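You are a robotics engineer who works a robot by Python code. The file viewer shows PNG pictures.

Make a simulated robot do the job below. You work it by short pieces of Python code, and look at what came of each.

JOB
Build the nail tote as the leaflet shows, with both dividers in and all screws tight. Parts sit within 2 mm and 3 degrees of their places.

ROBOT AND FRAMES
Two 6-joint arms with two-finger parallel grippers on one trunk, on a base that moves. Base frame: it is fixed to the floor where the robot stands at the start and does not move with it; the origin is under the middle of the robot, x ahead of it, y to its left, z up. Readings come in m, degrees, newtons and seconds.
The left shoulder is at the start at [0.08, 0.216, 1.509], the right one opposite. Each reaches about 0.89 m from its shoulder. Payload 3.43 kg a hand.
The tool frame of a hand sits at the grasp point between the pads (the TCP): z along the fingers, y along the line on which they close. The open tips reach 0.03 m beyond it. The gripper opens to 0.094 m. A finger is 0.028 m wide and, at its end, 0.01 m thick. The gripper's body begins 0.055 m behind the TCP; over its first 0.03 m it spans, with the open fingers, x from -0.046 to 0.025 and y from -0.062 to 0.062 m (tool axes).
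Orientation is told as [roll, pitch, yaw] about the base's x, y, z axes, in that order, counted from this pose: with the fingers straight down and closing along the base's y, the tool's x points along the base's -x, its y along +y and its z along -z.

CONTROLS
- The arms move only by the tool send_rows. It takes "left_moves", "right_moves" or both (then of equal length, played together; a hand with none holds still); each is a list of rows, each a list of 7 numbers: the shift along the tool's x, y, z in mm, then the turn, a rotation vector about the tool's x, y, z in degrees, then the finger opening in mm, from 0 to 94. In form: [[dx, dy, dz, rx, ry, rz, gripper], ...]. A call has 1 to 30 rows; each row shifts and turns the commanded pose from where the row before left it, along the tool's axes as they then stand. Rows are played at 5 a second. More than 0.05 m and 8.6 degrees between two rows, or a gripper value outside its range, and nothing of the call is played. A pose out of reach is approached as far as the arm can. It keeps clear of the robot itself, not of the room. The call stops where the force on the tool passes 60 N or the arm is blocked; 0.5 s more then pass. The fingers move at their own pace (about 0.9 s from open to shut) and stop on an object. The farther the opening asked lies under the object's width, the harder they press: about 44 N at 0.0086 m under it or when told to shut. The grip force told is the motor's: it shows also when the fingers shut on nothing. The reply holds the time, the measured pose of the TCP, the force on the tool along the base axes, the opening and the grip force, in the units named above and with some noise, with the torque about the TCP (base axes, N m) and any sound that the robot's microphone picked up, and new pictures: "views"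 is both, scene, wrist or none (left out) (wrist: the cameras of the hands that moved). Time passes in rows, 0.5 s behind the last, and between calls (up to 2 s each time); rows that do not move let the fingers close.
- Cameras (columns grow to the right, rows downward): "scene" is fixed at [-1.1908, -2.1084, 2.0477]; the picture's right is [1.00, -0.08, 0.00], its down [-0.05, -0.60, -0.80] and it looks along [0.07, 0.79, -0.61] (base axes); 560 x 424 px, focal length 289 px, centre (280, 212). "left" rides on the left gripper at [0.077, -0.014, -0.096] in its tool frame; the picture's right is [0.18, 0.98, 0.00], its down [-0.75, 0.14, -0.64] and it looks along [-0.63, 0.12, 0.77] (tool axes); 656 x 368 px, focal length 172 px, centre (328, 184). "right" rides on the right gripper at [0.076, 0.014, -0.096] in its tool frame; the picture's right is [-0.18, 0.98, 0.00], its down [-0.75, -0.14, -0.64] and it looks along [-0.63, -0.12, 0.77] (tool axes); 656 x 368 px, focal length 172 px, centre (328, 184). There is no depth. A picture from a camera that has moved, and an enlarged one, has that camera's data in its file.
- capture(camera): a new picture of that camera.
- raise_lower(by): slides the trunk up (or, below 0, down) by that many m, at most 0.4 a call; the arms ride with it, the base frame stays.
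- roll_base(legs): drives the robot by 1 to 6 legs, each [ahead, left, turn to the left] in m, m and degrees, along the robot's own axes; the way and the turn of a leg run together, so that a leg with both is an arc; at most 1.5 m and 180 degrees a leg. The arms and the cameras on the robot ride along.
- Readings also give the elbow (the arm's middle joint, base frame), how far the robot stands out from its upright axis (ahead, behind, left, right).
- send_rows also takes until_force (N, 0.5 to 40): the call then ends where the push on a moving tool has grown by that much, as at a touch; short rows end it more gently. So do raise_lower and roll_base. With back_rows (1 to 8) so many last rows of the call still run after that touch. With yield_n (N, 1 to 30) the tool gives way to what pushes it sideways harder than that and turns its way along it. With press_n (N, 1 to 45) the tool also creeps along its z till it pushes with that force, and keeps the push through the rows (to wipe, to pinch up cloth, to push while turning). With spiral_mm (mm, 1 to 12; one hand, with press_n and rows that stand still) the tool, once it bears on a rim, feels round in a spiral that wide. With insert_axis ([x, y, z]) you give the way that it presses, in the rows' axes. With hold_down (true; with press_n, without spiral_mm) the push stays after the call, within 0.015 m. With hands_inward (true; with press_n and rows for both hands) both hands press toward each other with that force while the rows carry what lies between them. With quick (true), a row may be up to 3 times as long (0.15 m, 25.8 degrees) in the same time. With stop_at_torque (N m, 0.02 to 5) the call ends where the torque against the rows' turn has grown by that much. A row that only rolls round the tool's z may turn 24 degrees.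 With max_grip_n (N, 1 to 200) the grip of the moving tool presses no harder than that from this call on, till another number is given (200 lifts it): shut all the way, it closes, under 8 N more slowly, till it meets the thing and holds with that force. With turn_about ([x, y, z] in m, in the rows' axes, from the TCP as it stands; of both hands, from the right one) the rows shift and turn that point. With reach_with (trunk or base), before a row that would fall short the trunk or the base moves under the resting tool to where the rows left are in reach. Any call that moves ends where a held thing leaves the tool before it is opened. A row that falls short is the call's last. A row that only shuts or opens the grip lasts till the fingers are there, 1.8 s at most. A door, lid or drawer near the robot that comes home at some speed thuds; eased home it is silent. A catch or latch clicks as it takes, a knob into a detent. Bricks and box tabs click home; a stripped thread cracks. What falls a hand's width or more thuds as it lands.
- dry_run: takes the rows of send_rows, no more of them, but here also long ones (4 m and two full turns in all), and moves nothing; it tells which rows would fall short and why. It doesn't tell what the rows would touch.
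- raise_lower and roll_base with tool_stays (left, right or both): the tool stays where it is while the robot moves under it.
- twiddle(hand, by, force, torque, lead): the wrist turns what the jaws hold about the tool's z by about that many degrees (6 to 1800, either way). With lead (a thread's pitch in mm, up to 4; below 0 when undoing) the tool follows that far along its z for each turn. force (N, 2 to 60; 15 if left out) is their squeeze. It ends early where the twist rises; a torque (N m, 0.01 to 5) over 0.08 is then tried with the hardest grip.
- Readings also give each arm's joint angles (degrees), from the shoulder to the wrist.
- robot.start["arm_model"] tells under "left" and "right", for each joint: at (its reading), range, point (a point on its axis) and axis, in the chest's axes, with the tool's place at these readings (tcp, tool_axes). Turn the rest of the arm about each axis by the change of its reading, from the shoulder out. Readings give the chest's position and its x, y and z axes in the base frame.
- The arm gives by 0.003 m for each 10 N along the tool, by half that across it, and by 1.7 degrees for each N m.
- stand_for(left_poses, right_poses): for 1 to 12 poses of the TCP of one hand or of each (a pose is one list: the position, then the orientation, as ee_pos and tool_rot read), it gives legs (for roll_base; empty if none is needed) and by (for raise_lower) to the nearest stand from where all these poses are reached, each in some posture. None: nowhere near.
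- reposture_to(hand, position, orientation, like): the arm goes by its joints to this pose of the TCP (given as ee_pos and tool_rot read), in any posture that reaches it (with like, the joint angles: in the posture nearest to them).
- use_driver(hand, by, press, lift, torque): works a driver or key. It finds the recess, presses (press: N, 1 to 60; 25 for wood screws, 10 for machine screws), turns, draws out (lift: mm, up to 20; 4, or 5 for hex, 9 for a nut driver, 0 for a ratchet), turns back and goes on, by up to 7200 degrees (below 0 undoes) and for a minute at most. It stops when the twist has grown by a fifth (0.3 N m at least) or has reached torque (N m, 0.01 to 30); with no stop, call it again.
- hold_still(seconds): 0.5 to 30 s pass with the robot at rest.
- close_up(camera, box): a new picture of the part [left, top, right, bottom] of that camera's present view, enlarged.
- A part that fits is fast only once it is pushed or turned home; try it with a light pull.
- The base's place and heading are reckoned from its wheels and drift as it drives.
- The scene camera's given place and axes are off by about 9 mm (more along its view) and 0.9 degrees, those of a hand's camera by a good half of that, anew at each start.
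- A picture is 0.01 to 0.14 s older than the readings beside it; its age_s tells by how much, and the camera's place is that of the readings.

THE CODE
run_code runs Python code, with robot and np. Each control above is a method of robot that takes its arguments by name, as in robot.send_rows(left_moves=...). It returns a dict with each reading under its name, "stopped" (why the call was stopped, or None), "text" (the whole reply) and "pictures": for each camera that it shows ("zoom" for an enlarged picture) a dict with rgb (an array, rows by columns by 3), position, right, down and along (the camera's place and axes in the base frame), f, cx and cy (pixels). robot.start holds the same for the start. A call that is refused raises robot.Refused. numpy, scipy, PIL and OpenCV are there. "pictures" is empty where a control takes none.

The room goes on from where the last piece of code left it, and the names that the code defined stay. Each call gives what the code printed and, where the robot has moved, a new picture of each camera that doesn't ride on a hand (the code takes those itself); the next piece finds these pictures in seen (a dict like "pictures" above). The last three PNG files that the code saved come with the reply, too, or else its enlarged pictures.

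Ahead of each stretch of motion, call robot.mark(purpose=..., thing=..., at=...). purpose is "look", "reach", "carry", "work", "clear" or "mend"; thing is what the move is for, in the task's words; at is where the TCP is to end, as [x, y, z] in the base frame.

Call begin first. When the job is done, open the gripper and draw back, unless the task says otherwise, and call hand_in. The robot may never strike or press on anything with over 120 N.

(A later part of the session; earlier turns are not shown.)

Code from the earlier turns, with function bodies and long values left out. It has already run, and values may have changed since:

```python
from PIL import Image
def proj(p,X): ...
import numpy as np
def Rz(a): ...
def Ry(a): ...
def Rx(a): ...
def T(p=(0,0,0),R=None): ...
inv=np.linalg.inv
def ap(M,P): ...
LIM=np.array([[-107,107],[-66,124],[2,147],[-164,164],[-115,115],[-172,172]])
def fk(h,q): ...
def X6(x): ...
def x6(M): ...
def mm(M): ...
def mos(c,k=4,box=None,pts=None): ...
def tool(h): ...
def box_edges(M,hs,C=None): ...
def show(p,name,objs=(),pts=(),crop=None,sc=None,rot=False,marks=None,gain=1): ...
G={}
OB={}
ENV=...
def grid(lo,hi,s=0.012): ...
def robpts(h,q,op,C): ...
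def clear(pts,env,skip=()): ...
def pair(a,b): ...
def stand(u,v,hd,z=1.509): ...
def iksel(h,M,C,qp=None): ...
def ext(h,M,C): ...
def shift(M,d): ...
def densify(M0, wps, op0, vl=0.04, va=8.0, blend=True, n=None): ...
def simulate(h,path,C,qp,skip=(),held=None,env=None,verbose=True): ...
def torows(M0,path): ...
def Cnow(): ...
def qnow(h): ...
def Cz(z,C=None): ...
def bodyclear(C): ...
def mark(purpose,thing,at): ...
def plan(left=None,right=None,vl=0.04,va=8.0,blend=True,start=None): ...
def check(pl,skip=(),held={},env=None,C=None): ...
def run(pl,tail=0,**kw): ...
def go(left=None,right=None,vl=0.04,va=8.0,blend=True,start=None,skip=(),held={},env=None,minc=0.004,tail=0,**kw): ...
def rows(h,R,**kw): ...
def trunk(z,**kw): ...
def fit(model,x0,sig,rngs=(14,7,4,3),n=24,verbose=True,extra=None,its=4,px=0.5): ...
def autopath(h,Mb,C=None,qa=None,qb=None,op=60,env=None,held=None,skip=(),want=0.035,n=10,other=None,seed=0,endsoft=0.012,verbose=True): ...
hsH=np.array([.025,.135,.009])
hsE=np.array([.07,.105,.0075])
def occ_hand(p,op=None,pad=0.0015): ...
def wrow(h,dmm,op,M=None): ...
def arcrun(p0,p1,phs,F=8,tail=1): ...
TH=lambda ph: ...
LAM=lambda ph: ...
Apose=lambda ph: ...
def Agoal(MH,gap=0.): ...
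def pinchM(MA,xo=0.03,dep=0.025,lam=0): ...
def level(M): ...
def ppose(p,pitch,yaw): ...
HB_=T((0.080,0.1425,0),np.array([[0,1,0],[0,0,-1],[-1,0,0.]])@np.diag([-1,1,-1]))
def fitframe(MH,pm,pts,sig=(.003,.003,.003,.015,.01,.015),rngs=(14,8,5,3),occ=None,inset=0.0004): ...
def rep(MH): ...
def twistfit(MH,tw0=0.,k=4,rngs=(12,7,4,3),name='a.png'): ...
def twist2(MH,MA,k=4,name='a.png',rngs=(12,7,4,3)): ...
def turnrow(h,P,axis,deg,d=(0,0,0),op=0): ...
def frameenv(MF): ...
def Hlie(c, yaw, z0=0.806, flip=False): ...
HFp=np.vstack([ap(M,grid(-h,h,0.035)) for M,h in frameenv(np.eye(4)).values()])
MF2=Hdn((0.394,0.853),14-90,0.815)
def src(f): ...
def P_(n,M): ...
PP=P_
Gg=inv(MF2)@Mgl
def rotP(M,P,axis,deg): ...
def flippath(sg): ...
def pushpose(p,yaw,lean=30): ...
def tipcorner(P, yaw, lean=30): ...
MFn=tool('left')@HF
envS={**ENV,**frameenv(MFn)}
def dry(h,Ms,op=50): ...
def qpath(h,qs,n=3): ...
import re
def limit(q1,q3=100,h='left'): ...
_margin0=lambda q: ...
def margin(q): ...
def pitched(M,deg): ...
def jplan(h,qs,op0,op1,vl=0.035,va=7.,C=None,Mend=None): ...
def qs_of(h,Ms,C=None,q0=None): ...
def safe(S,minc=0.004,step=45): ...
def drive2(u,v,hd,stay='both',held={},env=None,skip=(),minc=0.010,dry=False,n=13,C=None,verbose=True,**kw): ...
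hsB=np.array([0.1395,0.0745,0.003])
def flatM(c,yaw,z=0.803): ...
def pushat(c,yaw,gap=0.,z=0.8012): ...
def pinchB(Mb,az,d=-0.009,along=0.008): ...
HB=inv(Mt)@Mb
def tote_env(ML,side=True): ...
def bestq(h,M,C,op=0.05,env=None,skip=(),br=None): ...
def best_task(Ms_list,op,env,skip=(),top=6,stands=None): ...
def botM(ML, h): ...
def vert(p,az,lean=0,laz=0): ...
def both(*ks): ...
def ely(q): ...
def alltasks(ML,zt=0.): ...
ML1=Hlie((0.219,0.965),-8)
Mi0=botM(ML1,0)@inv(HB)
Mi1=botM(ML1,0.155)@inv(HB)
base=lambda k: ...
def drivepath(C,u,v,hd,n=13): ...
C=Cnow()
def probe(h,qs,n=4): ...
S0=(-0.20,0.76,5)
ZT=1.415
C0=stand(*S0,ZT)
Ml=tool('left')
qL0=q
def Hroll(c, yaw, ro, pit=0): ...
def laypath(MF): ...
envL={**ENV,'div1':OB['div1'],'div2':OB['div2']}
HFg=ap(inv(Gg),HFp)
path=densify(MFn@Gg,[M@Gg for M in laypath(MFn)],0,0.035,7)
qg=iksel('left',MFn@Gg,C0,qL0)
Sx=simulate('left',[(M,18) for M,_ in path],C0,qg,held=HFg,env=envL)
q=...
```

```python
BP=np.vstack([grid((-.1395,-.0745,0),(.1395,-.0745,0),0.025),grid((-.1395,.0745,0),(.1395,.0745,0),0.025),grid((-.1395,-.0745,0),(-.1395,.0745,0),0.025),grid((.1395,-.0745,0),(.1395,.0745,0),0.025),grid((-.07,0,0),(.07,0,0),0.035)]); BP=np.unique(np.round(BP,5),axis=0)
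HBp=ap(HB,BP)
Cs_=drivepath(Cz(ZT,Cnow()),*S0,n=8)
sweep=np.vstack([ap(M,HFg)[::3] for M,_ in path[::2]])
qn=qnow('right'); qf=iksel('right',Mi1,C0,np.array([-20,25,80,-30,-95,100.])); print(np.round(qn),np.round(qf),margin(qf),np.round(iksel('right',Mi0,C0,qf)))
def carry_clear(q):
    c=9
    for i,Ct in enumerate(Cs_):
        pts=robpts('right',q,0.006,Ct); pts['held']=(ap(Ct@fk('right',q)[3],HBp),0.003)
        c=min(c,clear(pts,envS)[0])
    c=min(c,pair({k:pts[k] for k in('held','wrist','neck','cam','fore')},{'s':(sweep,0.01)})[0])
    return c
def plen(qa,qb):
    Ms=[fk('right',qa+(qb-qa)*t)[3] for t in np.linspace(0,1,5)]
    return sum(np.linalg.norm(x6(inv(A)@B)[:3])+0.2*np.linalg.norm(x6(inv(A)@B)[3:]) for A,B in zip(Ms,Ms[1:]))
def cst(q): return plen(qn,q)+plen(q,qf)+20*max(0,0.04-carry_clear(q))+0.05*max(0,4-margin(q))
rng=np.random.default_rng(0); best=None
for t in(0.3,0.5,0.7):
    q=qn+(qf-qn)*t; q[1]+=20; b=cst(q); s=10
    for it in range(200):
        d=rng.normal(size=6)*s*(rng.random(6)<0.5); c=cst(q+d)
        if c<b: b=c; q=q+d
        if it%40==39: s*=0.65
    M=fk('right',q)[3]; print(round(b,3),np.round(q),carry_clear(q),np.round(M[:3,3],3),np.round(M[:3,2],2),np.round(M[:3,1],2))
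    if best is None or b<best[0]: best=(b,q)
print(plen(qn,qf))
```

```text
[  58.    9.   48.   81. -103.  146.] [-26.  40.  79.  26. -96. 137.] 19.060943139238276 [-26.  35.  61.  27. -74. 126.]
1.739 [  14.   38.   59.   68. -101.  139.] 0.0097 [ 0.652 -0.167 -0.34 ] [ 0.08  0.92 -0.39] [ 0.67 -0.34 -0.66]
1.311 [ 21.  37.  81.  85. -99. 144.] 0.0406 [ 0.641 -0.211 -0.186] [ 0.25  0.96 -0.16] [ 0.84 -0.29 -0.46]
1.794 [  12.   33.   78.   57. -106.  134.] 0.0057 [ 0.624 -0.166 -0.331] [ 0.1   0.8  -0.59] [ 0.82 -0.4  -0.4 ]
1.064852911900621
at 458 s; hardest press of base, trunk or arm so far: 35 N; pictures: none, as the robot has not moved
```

```python
qc=best[1]
mark('carry','bottom panel',shift(tool('right'),[0,0,0.058]))
trunk(ZT,tool_stays='left')
C=Cnow(); Mc=C@fk('right',qc)[3]
wp=autopath('right',Mc,qb=qc,op=6,env=envS,held=HBp,n=12,want=0.04)
pl=plan(right=wp,vl=0.04,va=7); S=check(pl,held={'right':HBp},env=envS)
print(robot.dry_run(right_moves=torows(pl[0]['right'],pl[1]['right']))['text'])
pz=mos('right',4); show(pz,'r.png',objs=[(tool('right')@HB,hsB)])
```

```text
t 459.6 stopped: None | chest z 1.4146
   left tcp [303.3 861.  962.9] F [-0.3 -0.4 -0.3] Tq [-0.01  0.   -0.03] w 50.8 g 0.1 q [ 60.   6.  56. -45.  68.  43.]
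   right tcp [273.  -53.4 861.8] F [ 0.1 -0.6 -2.5] Tq [-0.21  0.03 -0.01] w 5.7 g 44.6 q [  58.    9.   48.   81. -103.  146.]
autopath cost 0.741 [ 2. -0. 25.  1. -4. 15.  3.  3.  0.  2. -2.  4.] ends 0.034 0.046
right 16 rows; margin 8.0 (6, array([  52.,   20.,   78.,   85., -107.,  161.])) max step 5 ext 0.646 clear (0.0273, ('held', 'holder'), 0) end q [ 21.  37.  81.  85. -99. 144.]
   arms apart (0.3152, ('upper', 'upper'), 0)
every row is in reach
at 460 s; hardest press of base, trunk or arm so far: 35 N; pictures: scene, r.png
```

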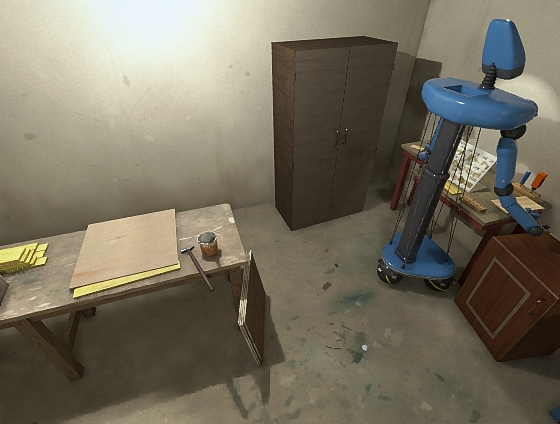

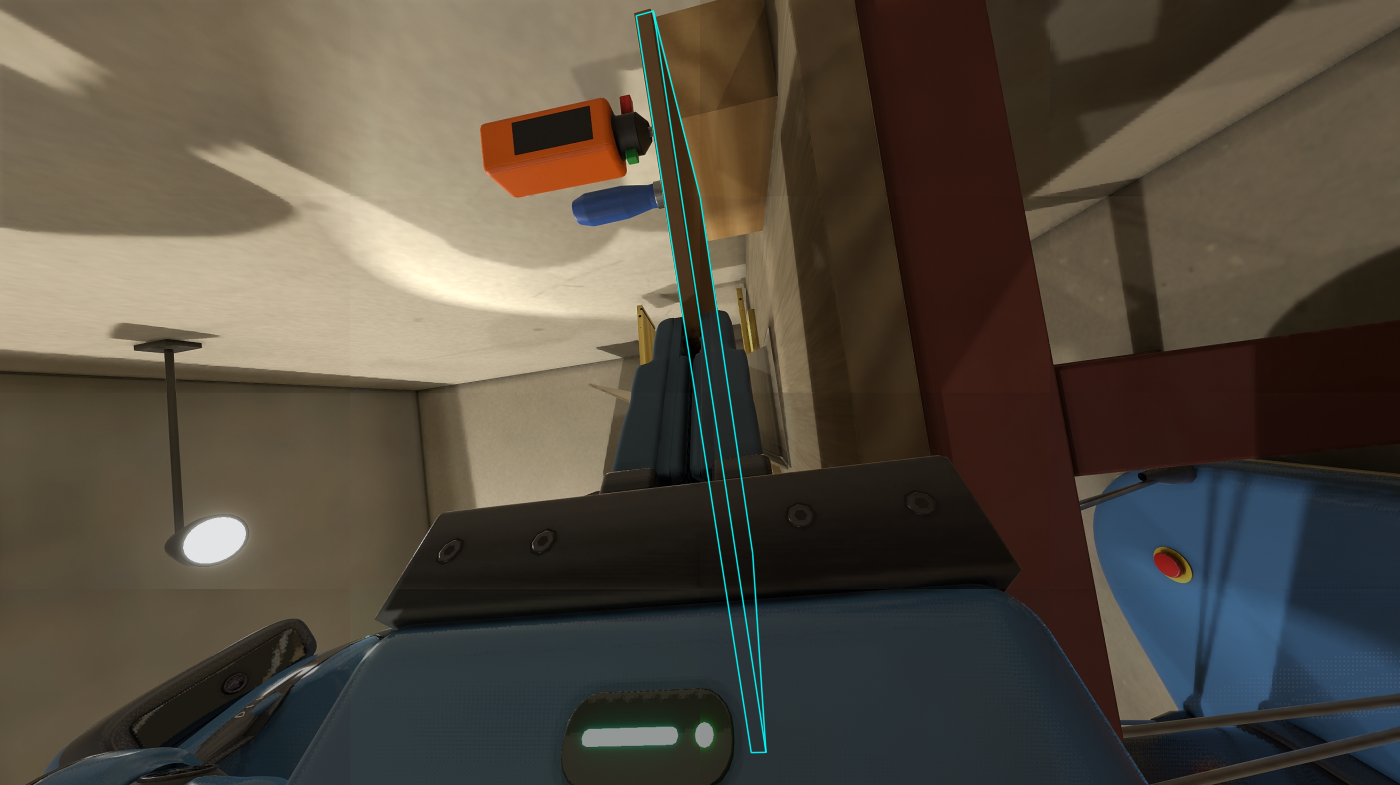

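```python
mark('carry','bottom panel',Mc); run(pl)
drive2(*S0,'left',held={'right':HBp},env=envS,dry=True)
mark('carry','bottom panel',C0@fk('right',qc)[3])
drive2(*S0,'left',held={'right':HBp},env=envS)
pr_=mos('right',4); pr_['occ']=occ_hand(pr_); show(pr_,'r.png',objs=[(tool('right')@HB,hsB),'side2','div1','div2',(MFn,hsH),(Agoal(MFn),hsE),(MFn@HB_,hsE),'bench2']); pl_=mos('left',4); show(pl_,'l.png',objs=[(MFn,hsH),(Agoal(MFn),hsE)])
```

```text
t 463.3 stopped: None | chest z 1.4143
   right tcp [ 514.7   92.4 1227.6] F [ 0.2  0.8 -2.2] Tq [-0.1  -0.03  0.  ] w 5.7 g 44.3 q [  20.   37.   80.   85. -100.  144.]
drive leg [-0.053  0.461] 5.0 worst (0.0189, ('cam', 'b2'), 'left', np.float64(0.0)) margin (np.float64(7.8), 'left', np.float64(1.0), array([-38.,   1.,  63.,  46.,  68., -45.])) ext 0.635 apart (0.1849, ('fing', 'held')) {'left': array([-38.,   1.,  63.,  46.,  68., -45.]), 'right': array([  20.,   37.,   80.,   85., -100.,  144.])}
drive leg [-0.053  0.461] 5.0 worst (0.0189, ('cam', 'b2'), 'left', np.float64(0.0)) margin (np.float64(7.8), 'left', np.float64(1.0), array([-38.,   1.,  63.,  46.,  68., -45.])) ext 0.635 apart (0.1849, ('fing', 'held')) {'left': array([-38.,   1.,  63.,  46.,  68., -45.]), 'right': array([  20.,   37.,   80.,   85., -100.,  144.])}
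t 473.4 stopped: None | chest z 1.4155
   left tcp [305.8 866.4 963.3] F [ 0.5 -0.1  0.5] Tq [-0.01 -0.03  0.02] w 50.8 g 0.0 q [-38.   1.  63.  46.  68. -45.]
   right tcp [ 460.   612.7 1228.1] F [-0.7  0.5 -2.9] Tq [-0.13 -0.02 -0.01] w 5.7 g 43.7 q [ 20.  37.  80.  85. -99. 144.]
   base now [-197.21  767.74 1415.5    -0.01    0.02    4.9 ]
at 473 s; hardest press of base, trunk or arm so far: 35 N; pictures: scene, r.png, l.png
```

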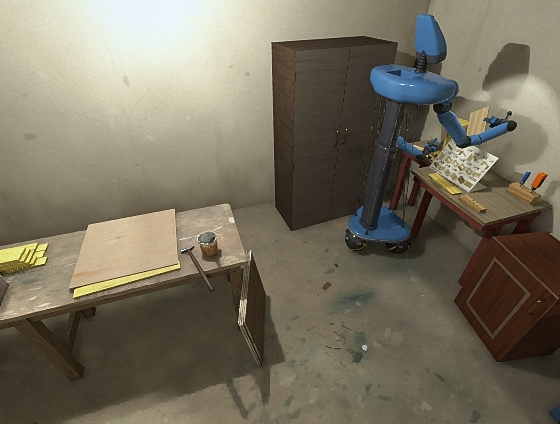

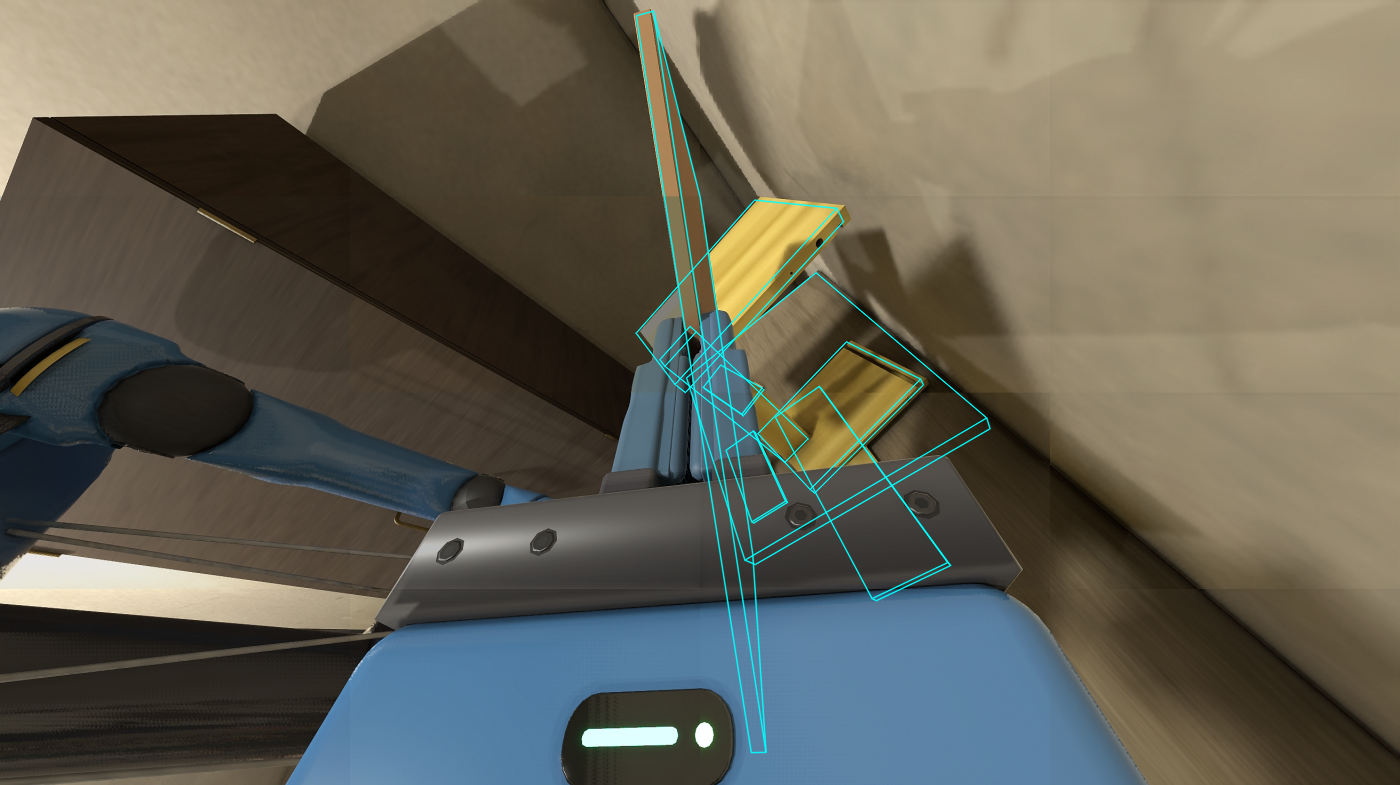

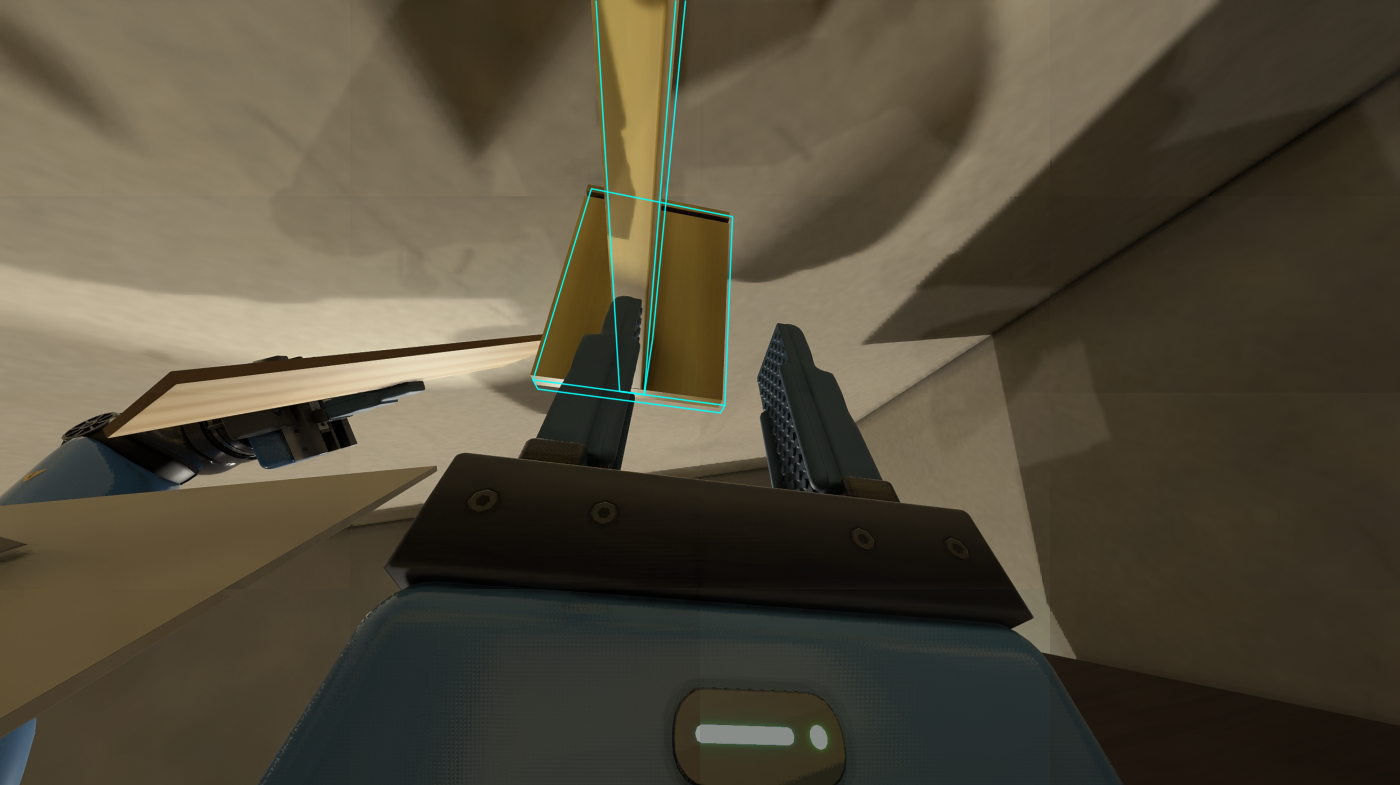

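```python
I4=np.eye(4)
PH=(I4,np.array(hsH)); PB=(T((0.08,0.1425,0)),np.array([0.105,0.0075,0.07])); PA=(T((0.08,-0.1425,0)),np.array([0.105,0.0075,0.07]))
PBOT=(T((0.172,0,0)),np.array([0.003,0.1395,0.0745])); PS1=(T((0.14,0,0.0775)),np.array([0.045,0.15,0.0075])); PS2=(T((0.14,0,-0.0775)),np.array([0.045,0.15,0.0075]))
FR=[PH,PA,PB]
def placedp(M,parts): return [(M@a,h) for a,h in parts]
def part_edges(M,parts,p,seg=0.07):
    E=[]
    for a,h in parts:
        for A,B in box_edges(M@a,h,p['position']):
            A,B=ap(a,A),ap(a,B); n=int(np.ceil(np.linalg.norm(B-A)/seg)); E+=[(A+(B-A)*i/n,A+(B-A)*(i+1)/n) for i in range(n)]
    return E
def fitP(M0,views,parts,sig=(.004,.004,.004,.02,.02,.02),rngs=(14,8,5,3),pivot=(0,0,0),more=(),pts=(),n=30,occp=None,minlen=0.012,verbose=True,keep=None):
    Pv=T(pivot); Mx=lambda x:M0@Pv@X6(x)@inv(Pv)
    EL=[[e for e in part_edges(M0,parts,p) if np.linalg.norm(e[0]-e[1])>minlen and (keep is None or keep(*e))]+list(more) for p in views]
    occp=parts if occp is None else occp
    def model(x):
        M=Mx(x); oc=[(M@a,h-0.0003) for a,h in occp]
        return [(p,ap(M,a),ap(M,b),oc+list(p.get('occ',[]))) for p,el in zip(views,EL) for a,b in el]
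    ex=(lambda x:np.concatenate([(proj(z,ap(Mx(x),P))-np.array(uv))/0.3 for z,P,uv in pts])) if len(pts) else None
    x,sd=fit(model,np.zeros(6),sig,rngs,n=n,extra=ex,verbose=verbose)
    if verbose: print('  delta',mm(X6(x)),'sd',np.round(sd*np.r_[[1000]*3,[57.3]*3],2), np.round(ex(x)*0.3,1) if ex else '')
    return Mx(x)
pl_['occ']=occ_hand(pl_)
MFv=fitP(MFn,[pl_],[PH,PA],sig=(.004,.004,.002,.004,.02,.004)); PP('MFv',MFv); PP('MFn',MFn)
show(pl_,'l.png',objs=placedp(MFv,[PH,PA]),crop=(800,0,1700,900),sc=1,marks=G['marks'][id(pl_)])
Mbv=fitP(tool('right')@HB,[pl_],[(I4,hsB)],sig=(.004,.004,.004,.01,.01,.01)); print(mm(inv(tool('right'))@Mbv),mm(HB))
show(pl_,'r.png',objs=[(Mbv,hsB)],crop=(100,500,1100,900),sc=1.4)
```

```text
fit n 305 median px 0.32 inliers 0.78
  delta [ 7.69  1.29 -2.75 -0.07 -0.2  -2.01] sd [0.08 0.13 0.01 0.01 0.02 0.03] 
MFv p [403.4 854.  965.1] x [0.969 0.246 0.037] y [ 0.037  0.005 -0.999] z [-0.246  0.969 -0.004]
MFn p [395.3 854.8 966.3] x [0.97  0.243 0.002] y [ 0.003 -0.002 -1.   ] z [-0.243  0.97  -0.003]
fit n 305 median px 0.22 inliers 0.97
  delta [-0.24 -0.77 -0.   -0.38 -0.19 -0.09] sd [0.12 0.68 0.1  0.02 0.01 0.03] 
[-55.54   0.07  63.92  86.98 -26.4   26.2 ] [-55.76   0.06  64.7   87.28 -26.26  26.51]
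at 473 s; hardest press of base, trunk or arm so far: 35 N; pictures: l.png, r.png
```

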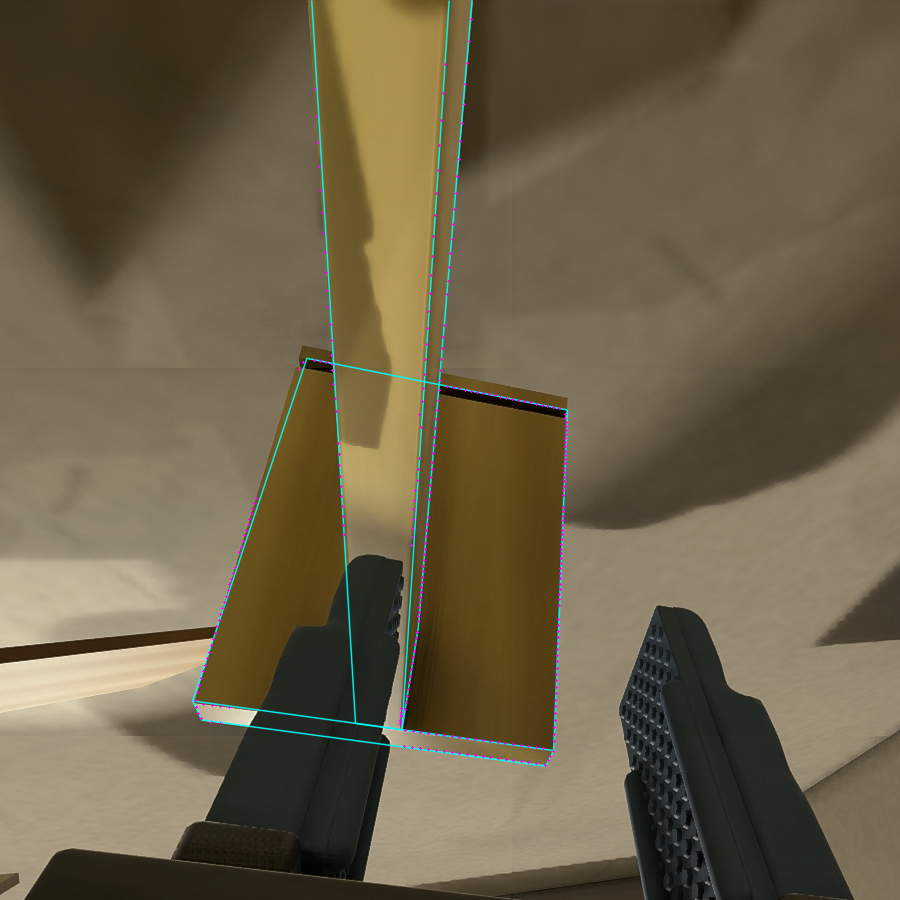

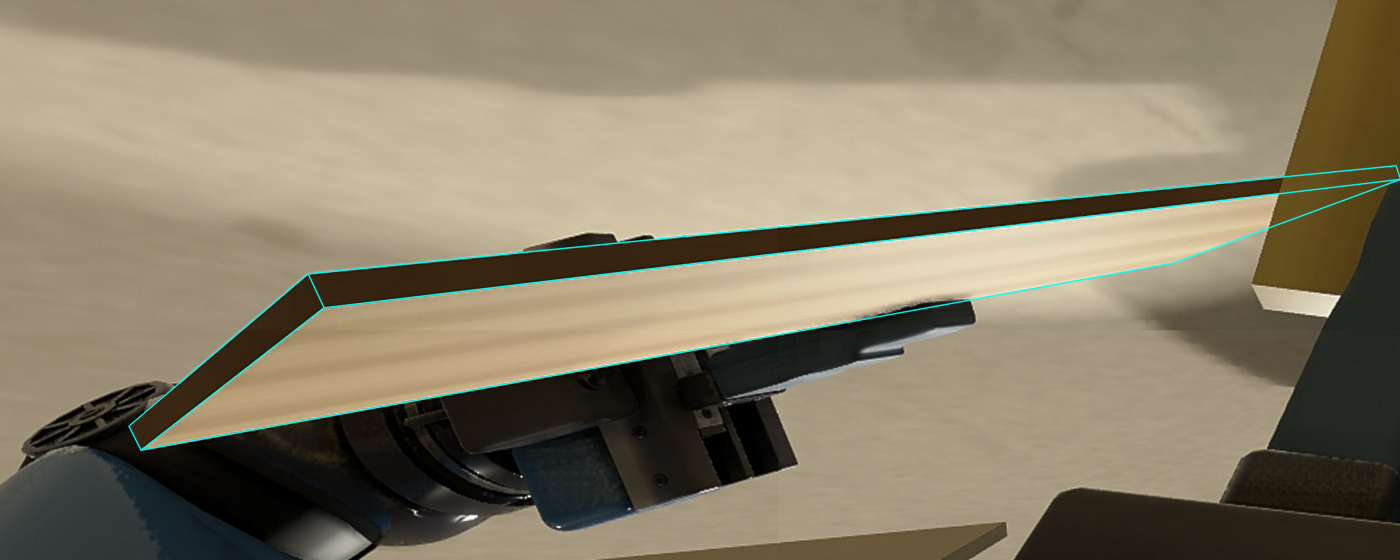

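```python
def GRV(sg): return [(np.array([x,sg*0.13499,z0]),np.array([x,sg*0.13499,z0+0.07])) for x in(0.1685,0.1754) for z0 in(-0.07,0)]
MFv=fitP(shift(MFn,[0.004,0,0]),[pl_],[PH,PA],sig=(.004,.004,.002,.004,.02,.004),more=GRV(-1),rngs=(6,4,3,3),keep=lambda a,b:not(a[0]>0.18 and b[0]>0.18)); PP('MFv',MFv)
MFv=fitP(MFv,[pl_],[PH,PA],sig=(.004,.004,.002,.004,.02,.004),more=GRV(-1),rngs=(4,3,3)); PP('MFv',MFv)
show(pl_,'l.png',objs=placedp(MFv,[PH,PA]),crop=(800,0,1700,900),sc=1,marks=G['marks'][id(pl_)],gain=1.5)
show(pr_,'r.png',objs=placedp(MFv,FR),crop=(1100,300,1900,1000),sc=1.3)
```

```text
fit n 364 median px 0.11 inliers 0.93
  delta [-0.96  1.34 -1.15  0.13  0.33  0.13] sd [0.06 0.09 0.01 0.01 0.01 0.03] 
MFv p [398.6 853.4 965. ] x [0.971 0.237 0.   ] y [ 0.    -0.001 -1.   ] z [-0.237  0.971 -0.001]
fit n 388 median px 0.10 inliers 0.94
  delta [ 0. -0. -0. -0.  0. -0.] sd [0.06 0.09 0.01 0.01 0.01 0.02] 
MFv p [398.6 853.4 965. ] x [0.972 0.237 0.   ] y [ 0.    -0.001 -1.   ] z [-0.237  0.972 -0.001]
at 473 s; hardest press of base, trunk or arm so far: 35 N; pictures: l.png, r.png
```

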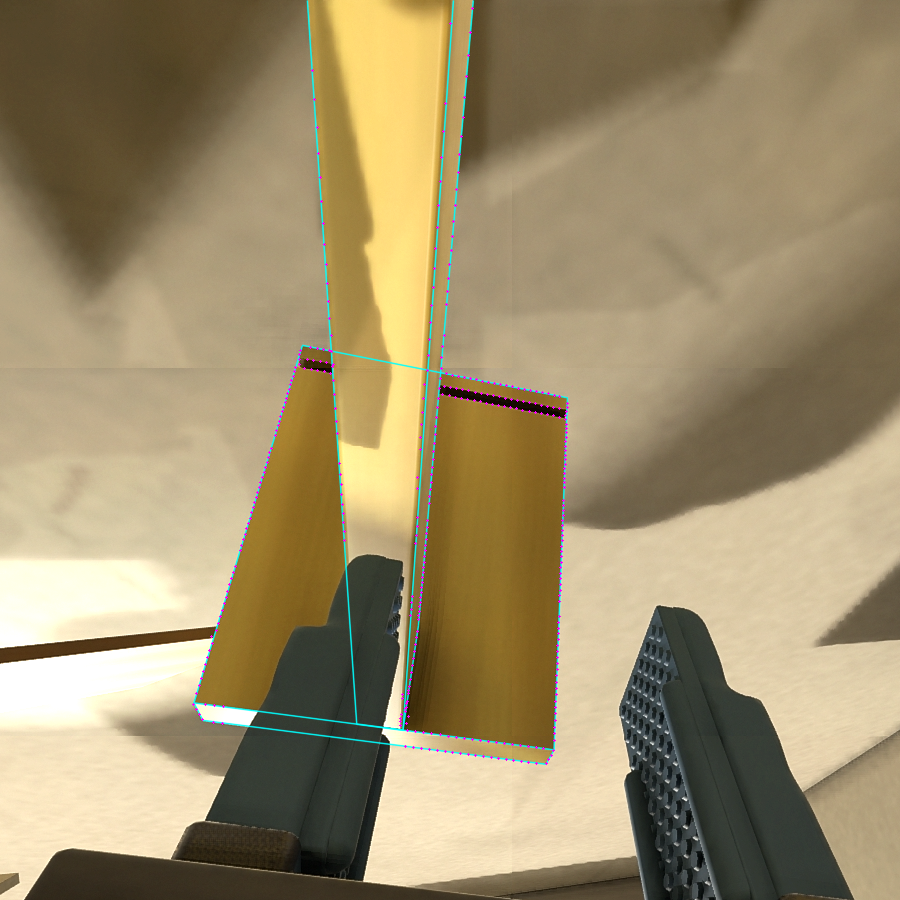

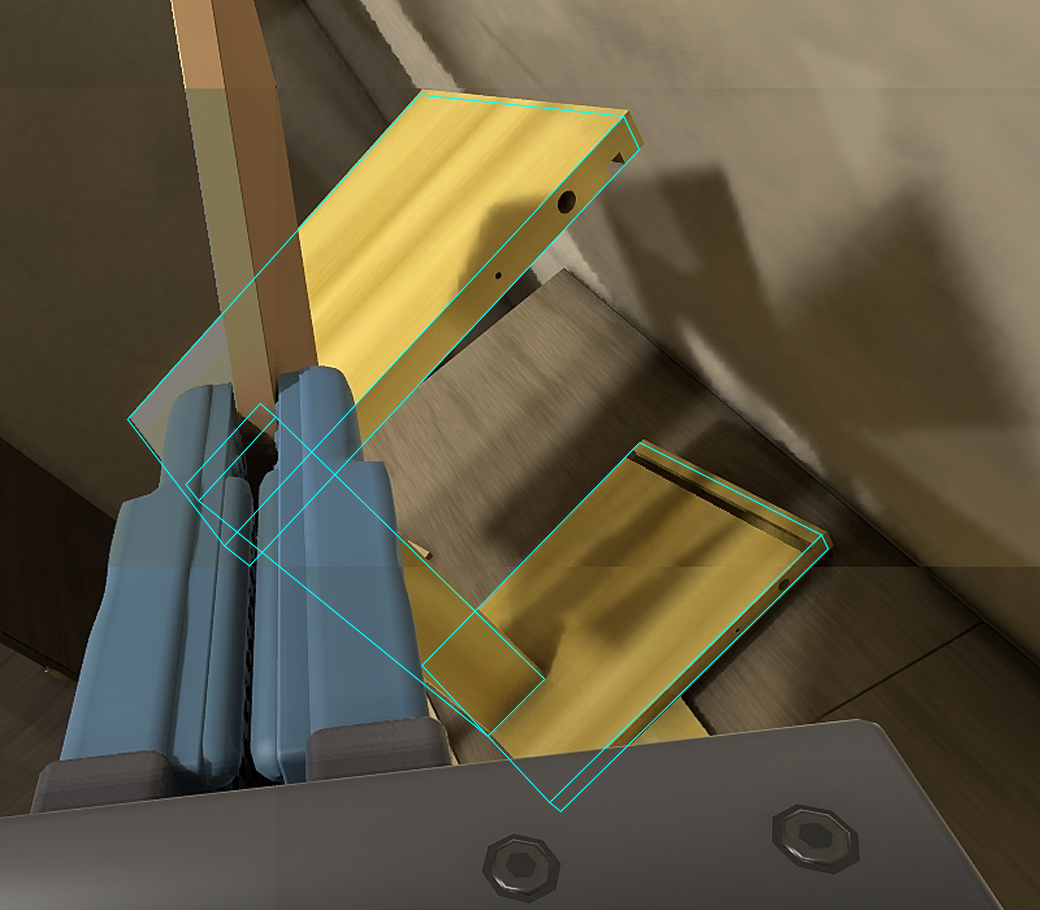

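```python
Mg=MFv@Gg; envS={**ENV,**frameenv(MFv)}
mark('reach','handle',Mg)
Ma=pitched(Mg@T((0,0,-0.082)),8)
go(left=[(Ma,48),(Mg@T((0,0,-0.06)),46),(Mg,40)],vl=0.03,va=7,env=envS,minc=0.006)
pl_=mos('left',4); pl_['occ']=occ_hand(pl_)
MFv2=fitP(MFv,[pl_],[PH,PA],sig=(.004,.004,.002,.004,.02,.004),more=GRV(-1),rngs=(10,6,4,3)); print('tool in frame',mm(inv(MFv2)@pl_['WO']@pl_['toolO']@inv(Gg)))
show(pl_,'l.png',objs=placedp(MFv2,[PH,PA]))
```

```text
left 7 rows; margin 7.1 (2, array([-41.,   0.,  75.,  68.,  54., -65.])) max step 10 ext 0.612 clear (0.011, ('fing', 'H'), 6) end q [-32.   8.  70.  77.  42. -73.]
   arms apart (0.247, ('wrist', 'upper'), 3)
t 475.7 stopped: None | chest z 1.4155
   left tcp [413.5 854.  965.8] F [0.6 0.4 0. ] Tq [-0.02 -0.01 -0.03] w 40.6 g 0.1 q [-32.   8.  71.  78.  42. -74.]
fit n 86 median px 0.09 inliers 0.98
  delta [-2.4   3.18 -1.29  0.04  0.67 -0.21] sd [0.11 0.98 0.02 0.03 0.03 0.19] 
tool in frame [ 2.05 -4.06 -1.61 -0.04 -0.57  0.37]
at 476 s; hardest press of base, trunk or arm so far: 35 N; pictures: scene, l.png
```

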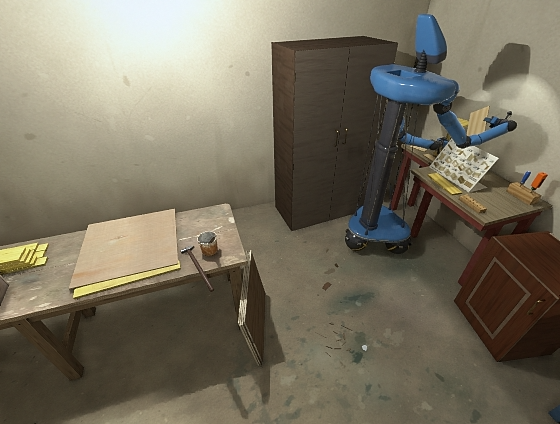

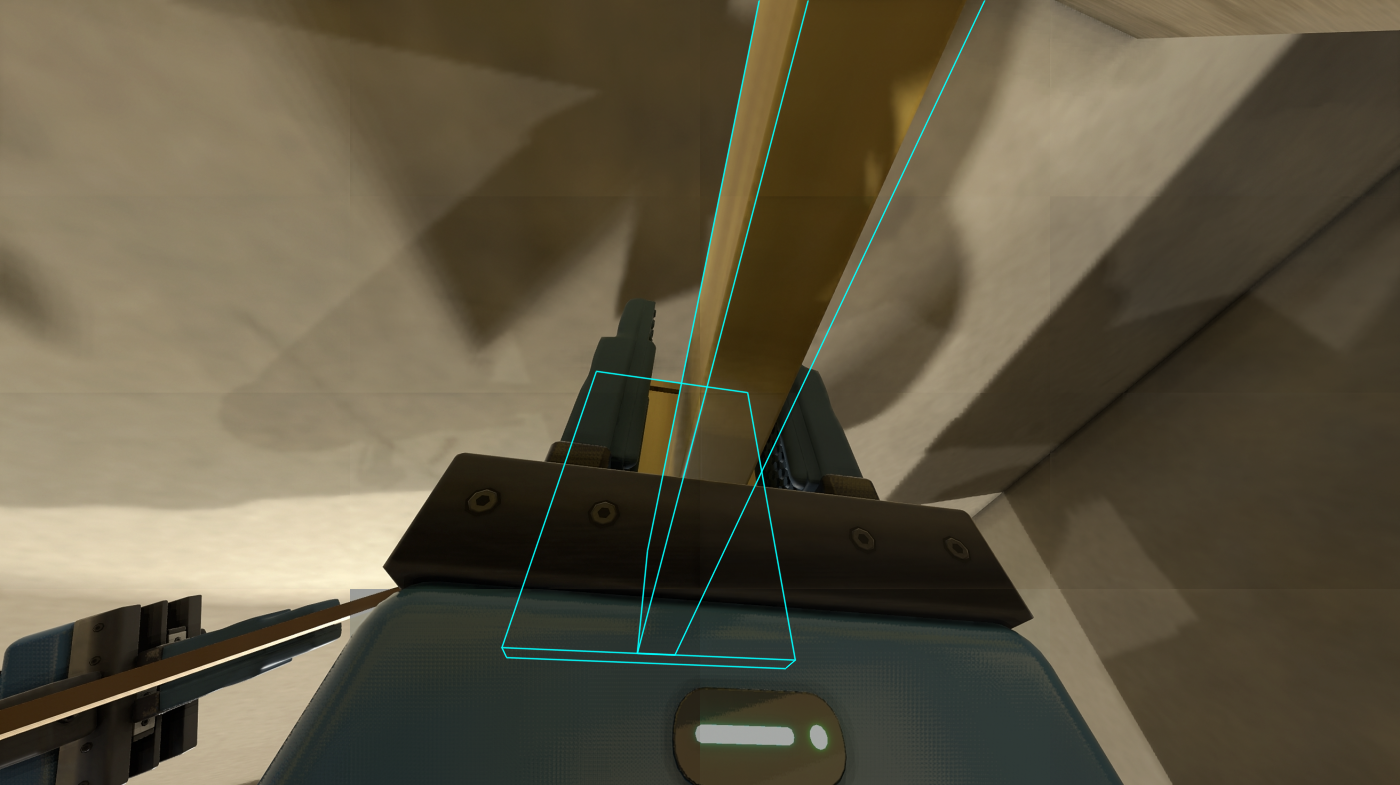

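```python
e=mm(inv(tool('left'))@Mg); print(e)
rows('left',[[0,1.6,0,0,0,0,30],[0,0,0,0,0,0,0]])
Ml=tool('left'); HF=inv(Ml)@MFv; print(mm(HF@Gg))
pl_=mos('left',4); show(pl_,'l.png',objs=placedp(MFv,[PH,PA]))
```

```text
[ 0.84  2.95  0.38 -0.1  -0.16  0.01]
t 476.6 stopped: None | chest z 1.4155
   left tcp [412.7 856.5 966.3] F [-0.  -0.2 -0.3] Tq [0.   0.01 0.01] w 22.0 g 44.0 q [-32.   8.  71.  78.  42. -74.]
[ 1.31  0.36  0.58 -0.13 -0.05  0.04]
at 477 s; hardest press of base, trunk or arm so far: 35 N; pictures: scene, l.png
```

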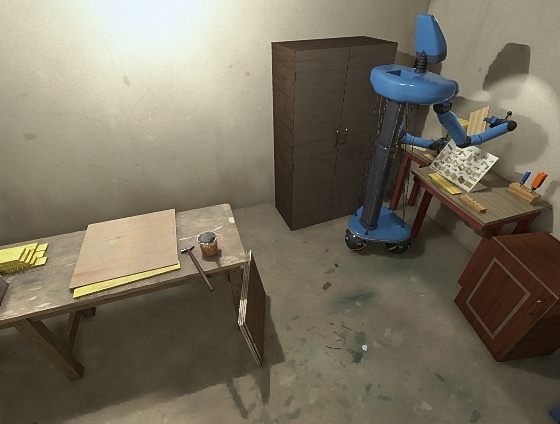

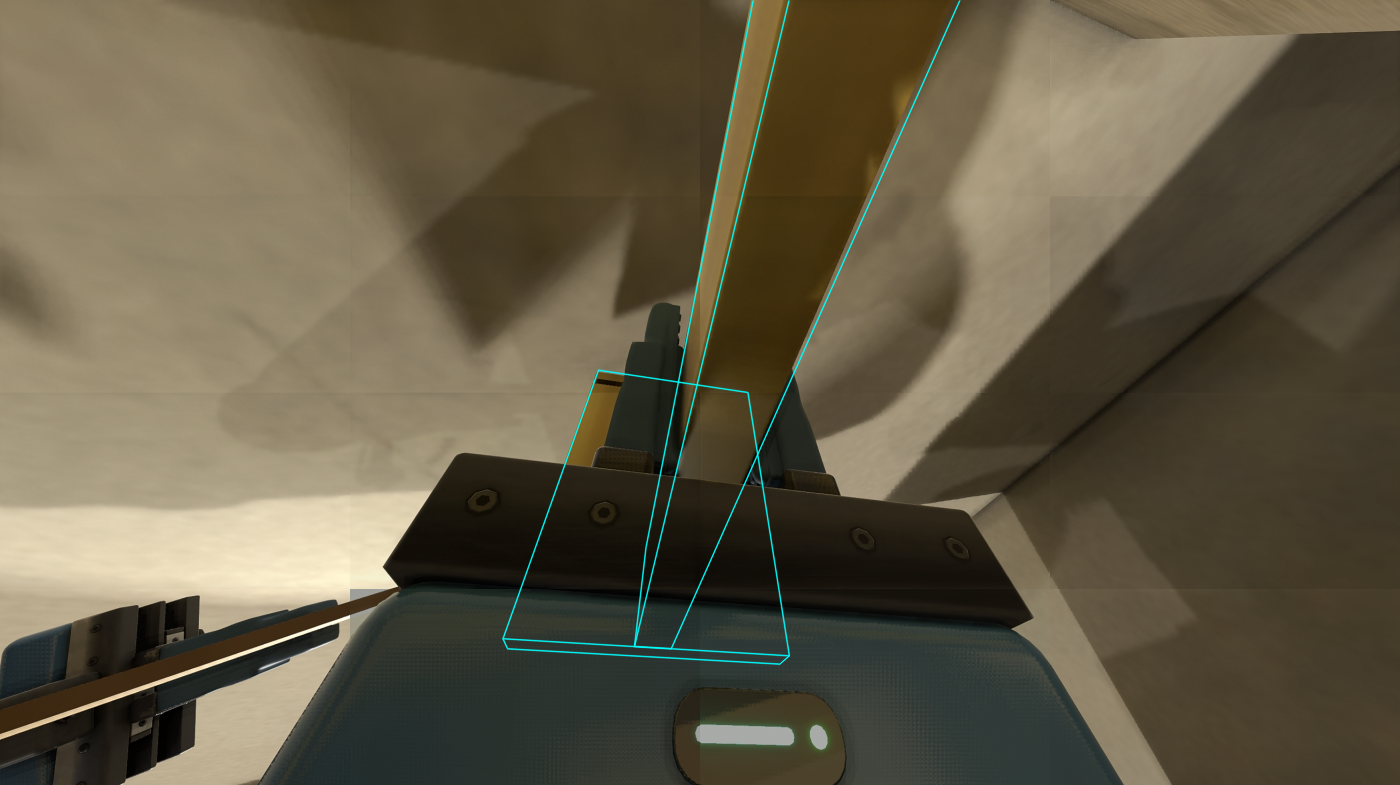

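```python
mark('carry','frame of handle and ends',ML1@inv(HF))
rows('left',[wrow('left',(0,0,6),0),wrow('left',(-1,1,10),0)])
pl2=mos('left',4); a=pl_['rgb'][660:900,1050:1300].astype(float); b=pl2['rgb'][660:900,1050:1300].astype(float)
Image.fromarray(np.clip(np.hstack([a,b])*1.5,0,255).astype(np.uint8)).resize((1500,720)).save('l.png')
G['WO']=T((-0.003,0.0014,0))@G['WO']
MFc=tool('left')@HF; PP('MF',MFc)
lp=laypath(shift(MFc,[0,0,-0.016]))[1:]
Mv=shift(Mi1,[0.0,0,0.03])
HFg=ap(HF,HFp); C=Cnow()
qb=iksel('right',Mv,C,qf); wr=[C@fk('right',qnow('right')+(qb-qnow('right'))*t)[3] for t in(0.04,0.12,0.3,0.55,0.8)]+[Mv]
pl=plan(left=[M@inv(HF) for M in lp],right=wr,vl=0.03,va=6); S=check(pl,held={'left':HFg,'right':HBp},env=envL)
```

```text
t 477.6 stopped: None | chest z 1.4146
   left tcp [413.  856.9 979.8] F [ 0.4 -0.1 -5.5] Tq [-0.04  0.23 -0.03] w 22.0 g 44.0 q [-32.   7.  75.  83.  41. -80.]
MF p [397.  855.3 979.9] x [0.971 0.239 0.   ] y [ 0.001 -0.001 -1.   ] z [-0.239  0.971 -0.001]
left 17 rows; margin 10.0 (2, array([-30.,   0.,  86.,  85.,  35., -97.])) max step 18 ext 0.578 clear (0.0126, ('held', 'side2'), 4) end q [ -5. -23.  88. -19.  25. -73.]
right 17 rows; margin 14.4 (15, array([ -24.,   41.,   83.,   28., -101.,  139.])) max step 4 ext 0.568 clear (0.0463, ('held', 'leaf'), 0) end q [ -25.   41.   83.   26. -101.  138.]
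   arms apart (0.0031, ('held', 'held'), 10)
at 478 s; hardest press of base, trunk or arm so far: 35 N; pictures: scene, l.png
```

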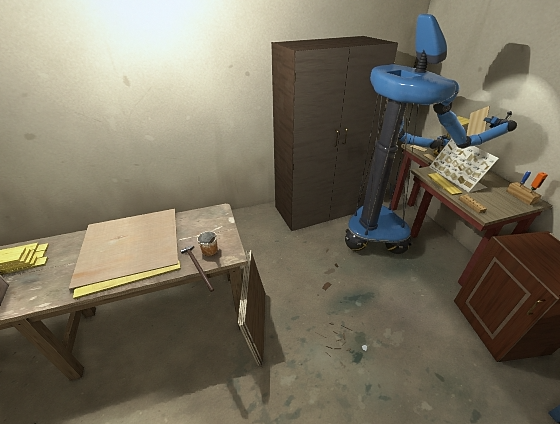

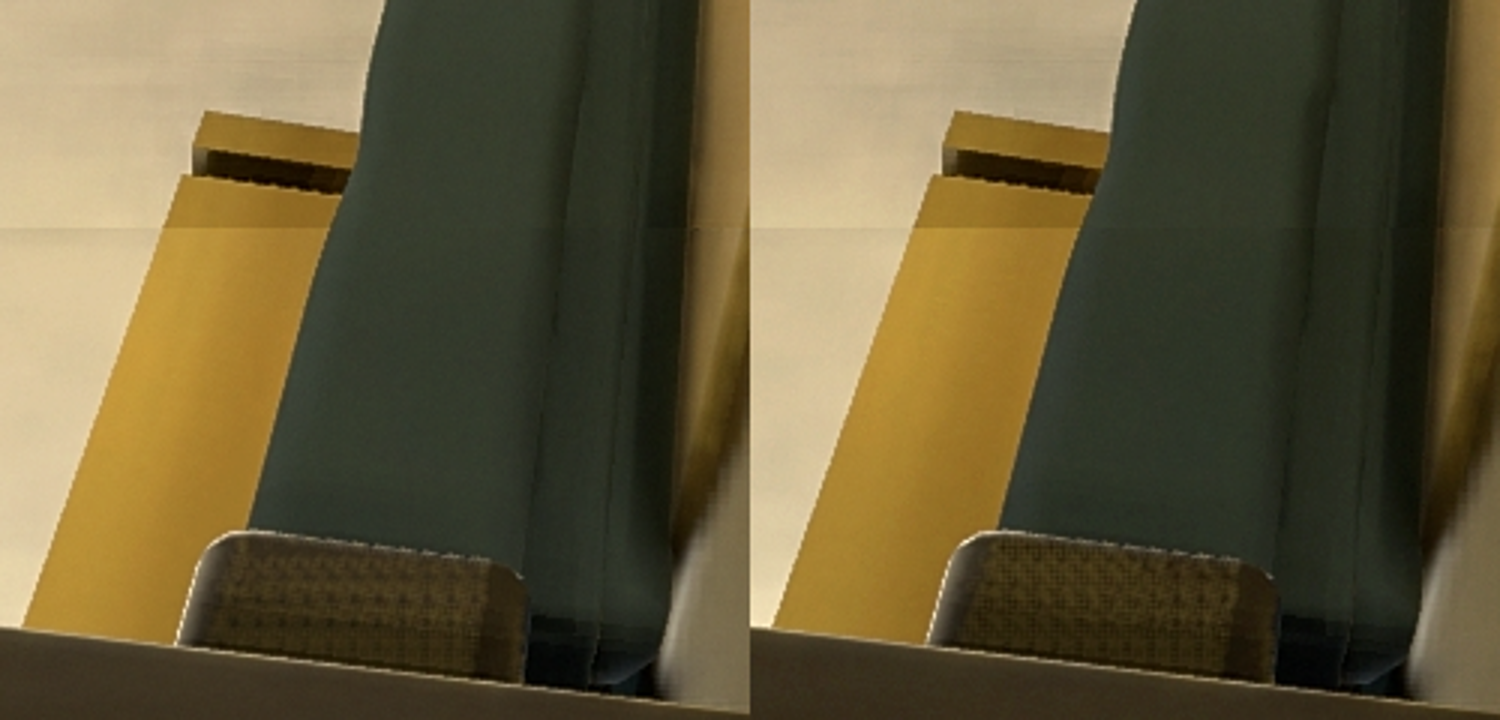

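```python
def stagger(Pl,Pr,dl=0,dr=0):
    M0={'left':tool('left'),'right':tool('right')}; o=G['op']
    A=[(M0['left'],o['left'])]*dl+list(Pl); B=[(M0['right'],o['right'])]*dr+list(Pr); N=max(len(A),len(B))
    return M0,{'left':A+[A[-1]]*(N-len(A)),'right':B+[B[-1]]*(N-len(B))}
Pl=plan(left=[M@inv(HF) for M in lp],vl=0.03,va=6)[1]['left']; Pr=plan(right=wr,vl=0.04,va=7)[1]['right']
pl=stagger(Pl,Pr,0,9); S=check(pl,held={'left':HFg,'right':HBp},env=envL)
```

```text
left 20 rows; margin 10.0 (2, array([-30.,   0.,  86.,  85.,  35., -97.])) max step 18 ext 0.578 clear (0.0126, ('held', 'side2'), 4) end q [ -5. -23.  88. -19.  25. -73.]
right 20 rows; margin 14.4 (18, array([ -23.,   41.,   83.,   30., -101.,  139.])) max step 7 ext 0.568 clear (0.0448, ('held', 'leaf'), 0) end q [ -25.   41.   83.   26. -101.  138.]
   arms apart (0.0031, ('held', 'held'), 14)
at 478 s; hardest press of base, trunk or arm so far: 35 N; pictures: none, as the robot has not moved
```

```python
for i,((A,_),(B,_)) in enumerate(zip(pl[1]['left'],pl[1]['right'])):
    a=ap(A,HFg); b=ap(B,HBp); print(i,round(a[:,2].max(),3),np.round(b[b[:,2].argmin()],3),pair({'a':(a,0)},{'b':(b,0)})[0])
```

```text
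0 1.136 [0.363 0.65  1.032] 0.0435
1 1.147 [0.363 0.65  1.032] 0.0405
2 1.155 [0.363 0.65  1.032] 0.0382
3 1.159 [0.363 0.65  1.032] 0.0426
4 1.159 [0.363 0.65  1.032] 0.0498
5 1.158 [0.363 0.65  1.032] 0.0564
6 1.152 [0.363 0.65  1.032] 0.0645
7 1.143 [0.363 0.65  1.032] 0.0767
8 1.131 [0.363 0.65  1.032] 0.0914
9 1.117 [0.364 0.658 1.027] 0.0732
10 1.1 [0.366 0.674 1.014] 0.0415
11 1.079 [0.368 0.688 1.003] 0.0181
12 1.056 [0.368 0.703 0.993] 0.009
13 1.03 [0.37  0.717 0.984] 0.0091
14 1.004 [0.371 0.732 0.978] 0.0031
15 0.977 [0.371 0.746 0.975] 0.0144
16 0.964 [0.372 0.762 0.974] 0.021
17 0.964 [0.371 0.777 0.976] 0.0215
18 0.964 [0.371 0.794 0.981] 0.0245
19 0.964 [0.402 1.029 0.985] 0.0289
at 478 s; hardest press of base, trunk or arm so far: 35 N; pictures: none, as the robot has not moved
```

```python
wr2=[shift(M,[0,0,d]) for M,d in zip(wr,(0.003,0.012,0.03,0.04,0.03,0.008))]
Pr=plan(right=wr2,vl=0.04,va=7)[1]['right']
pl=stagger(Pl,Pr,0,13); S=check(pl,held={'left':HFg,'right':HBp},env=envL); assert safe(S,0.01)
assert min(pair({'a':(ap(A,HFg),0)},{'b':(ap(B,HBp),0)})[0] for (A,_),(B,_) in zip(pl[1]['left'],pl[1]['right']))>0.03
run(pl)
MFc=tool('left')@HF; PP('MF',MFc)
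pr_=mos('right',4); pr_['occ']=occ_hand(pr_); show(pr_,'r.png',objs=[(tool('right')@HB,hsB),'side2','div1','div2','bench2']+placedp(MFc,FR)); pl_=mos('left',4); show(pl_,'l.png',objs=placedp(MFc,FR)+['side2','div1','div2',(tool('right')@HB,hsB)])
```

```text
left 24 rows; margin 10.0 (2, array([-30.,   0.,  86.,  85.,  35., -97.])) max step 18 ext 0.578 clear (0.0126, ('held', 'side2'), 4) end q [ -5. -23.  88. -19.  25. -73.]
right 24 rows; margin 11.5 (20, array([ -13.,   42.,   85.,   42., -104.,  143.])) max step 6 ext 0.568 clear (0.0448, ('held', 'leaf'), 0) end q [ -25.   42.   83.   26. -102.  139.]
   arms apart (0.0364, ('held', 'held'), 23)
t 483.8 stopped: None | chest z 1.4147
   left tcp [225.1 964.4 892.5] F [-0.5 -0.9 -5.9] Tq [ 0.05  0.22 -0.01] w 22.0 g 43.8 q [ -4. -23.  88. -21.  26. -71.]
   right tcp [ 389.7  952.9 1152.4] F [-0.5 -0.3 -2.4] Tq [0.04 0.01 0.  ] w 5.7 g 43.6 q [ -26.   42.   83.   26. -102.  139.]
MF p [211.  967.7 893.2] x [ 0.99  -0.14  -0.022] y [0.14  0.99  0.002] z [ 0.021 -0.005  1.   ]
at 484 s; hardest press of base, trunk or arm so far: 35 N; pictures: scene, r.png, l.png
```

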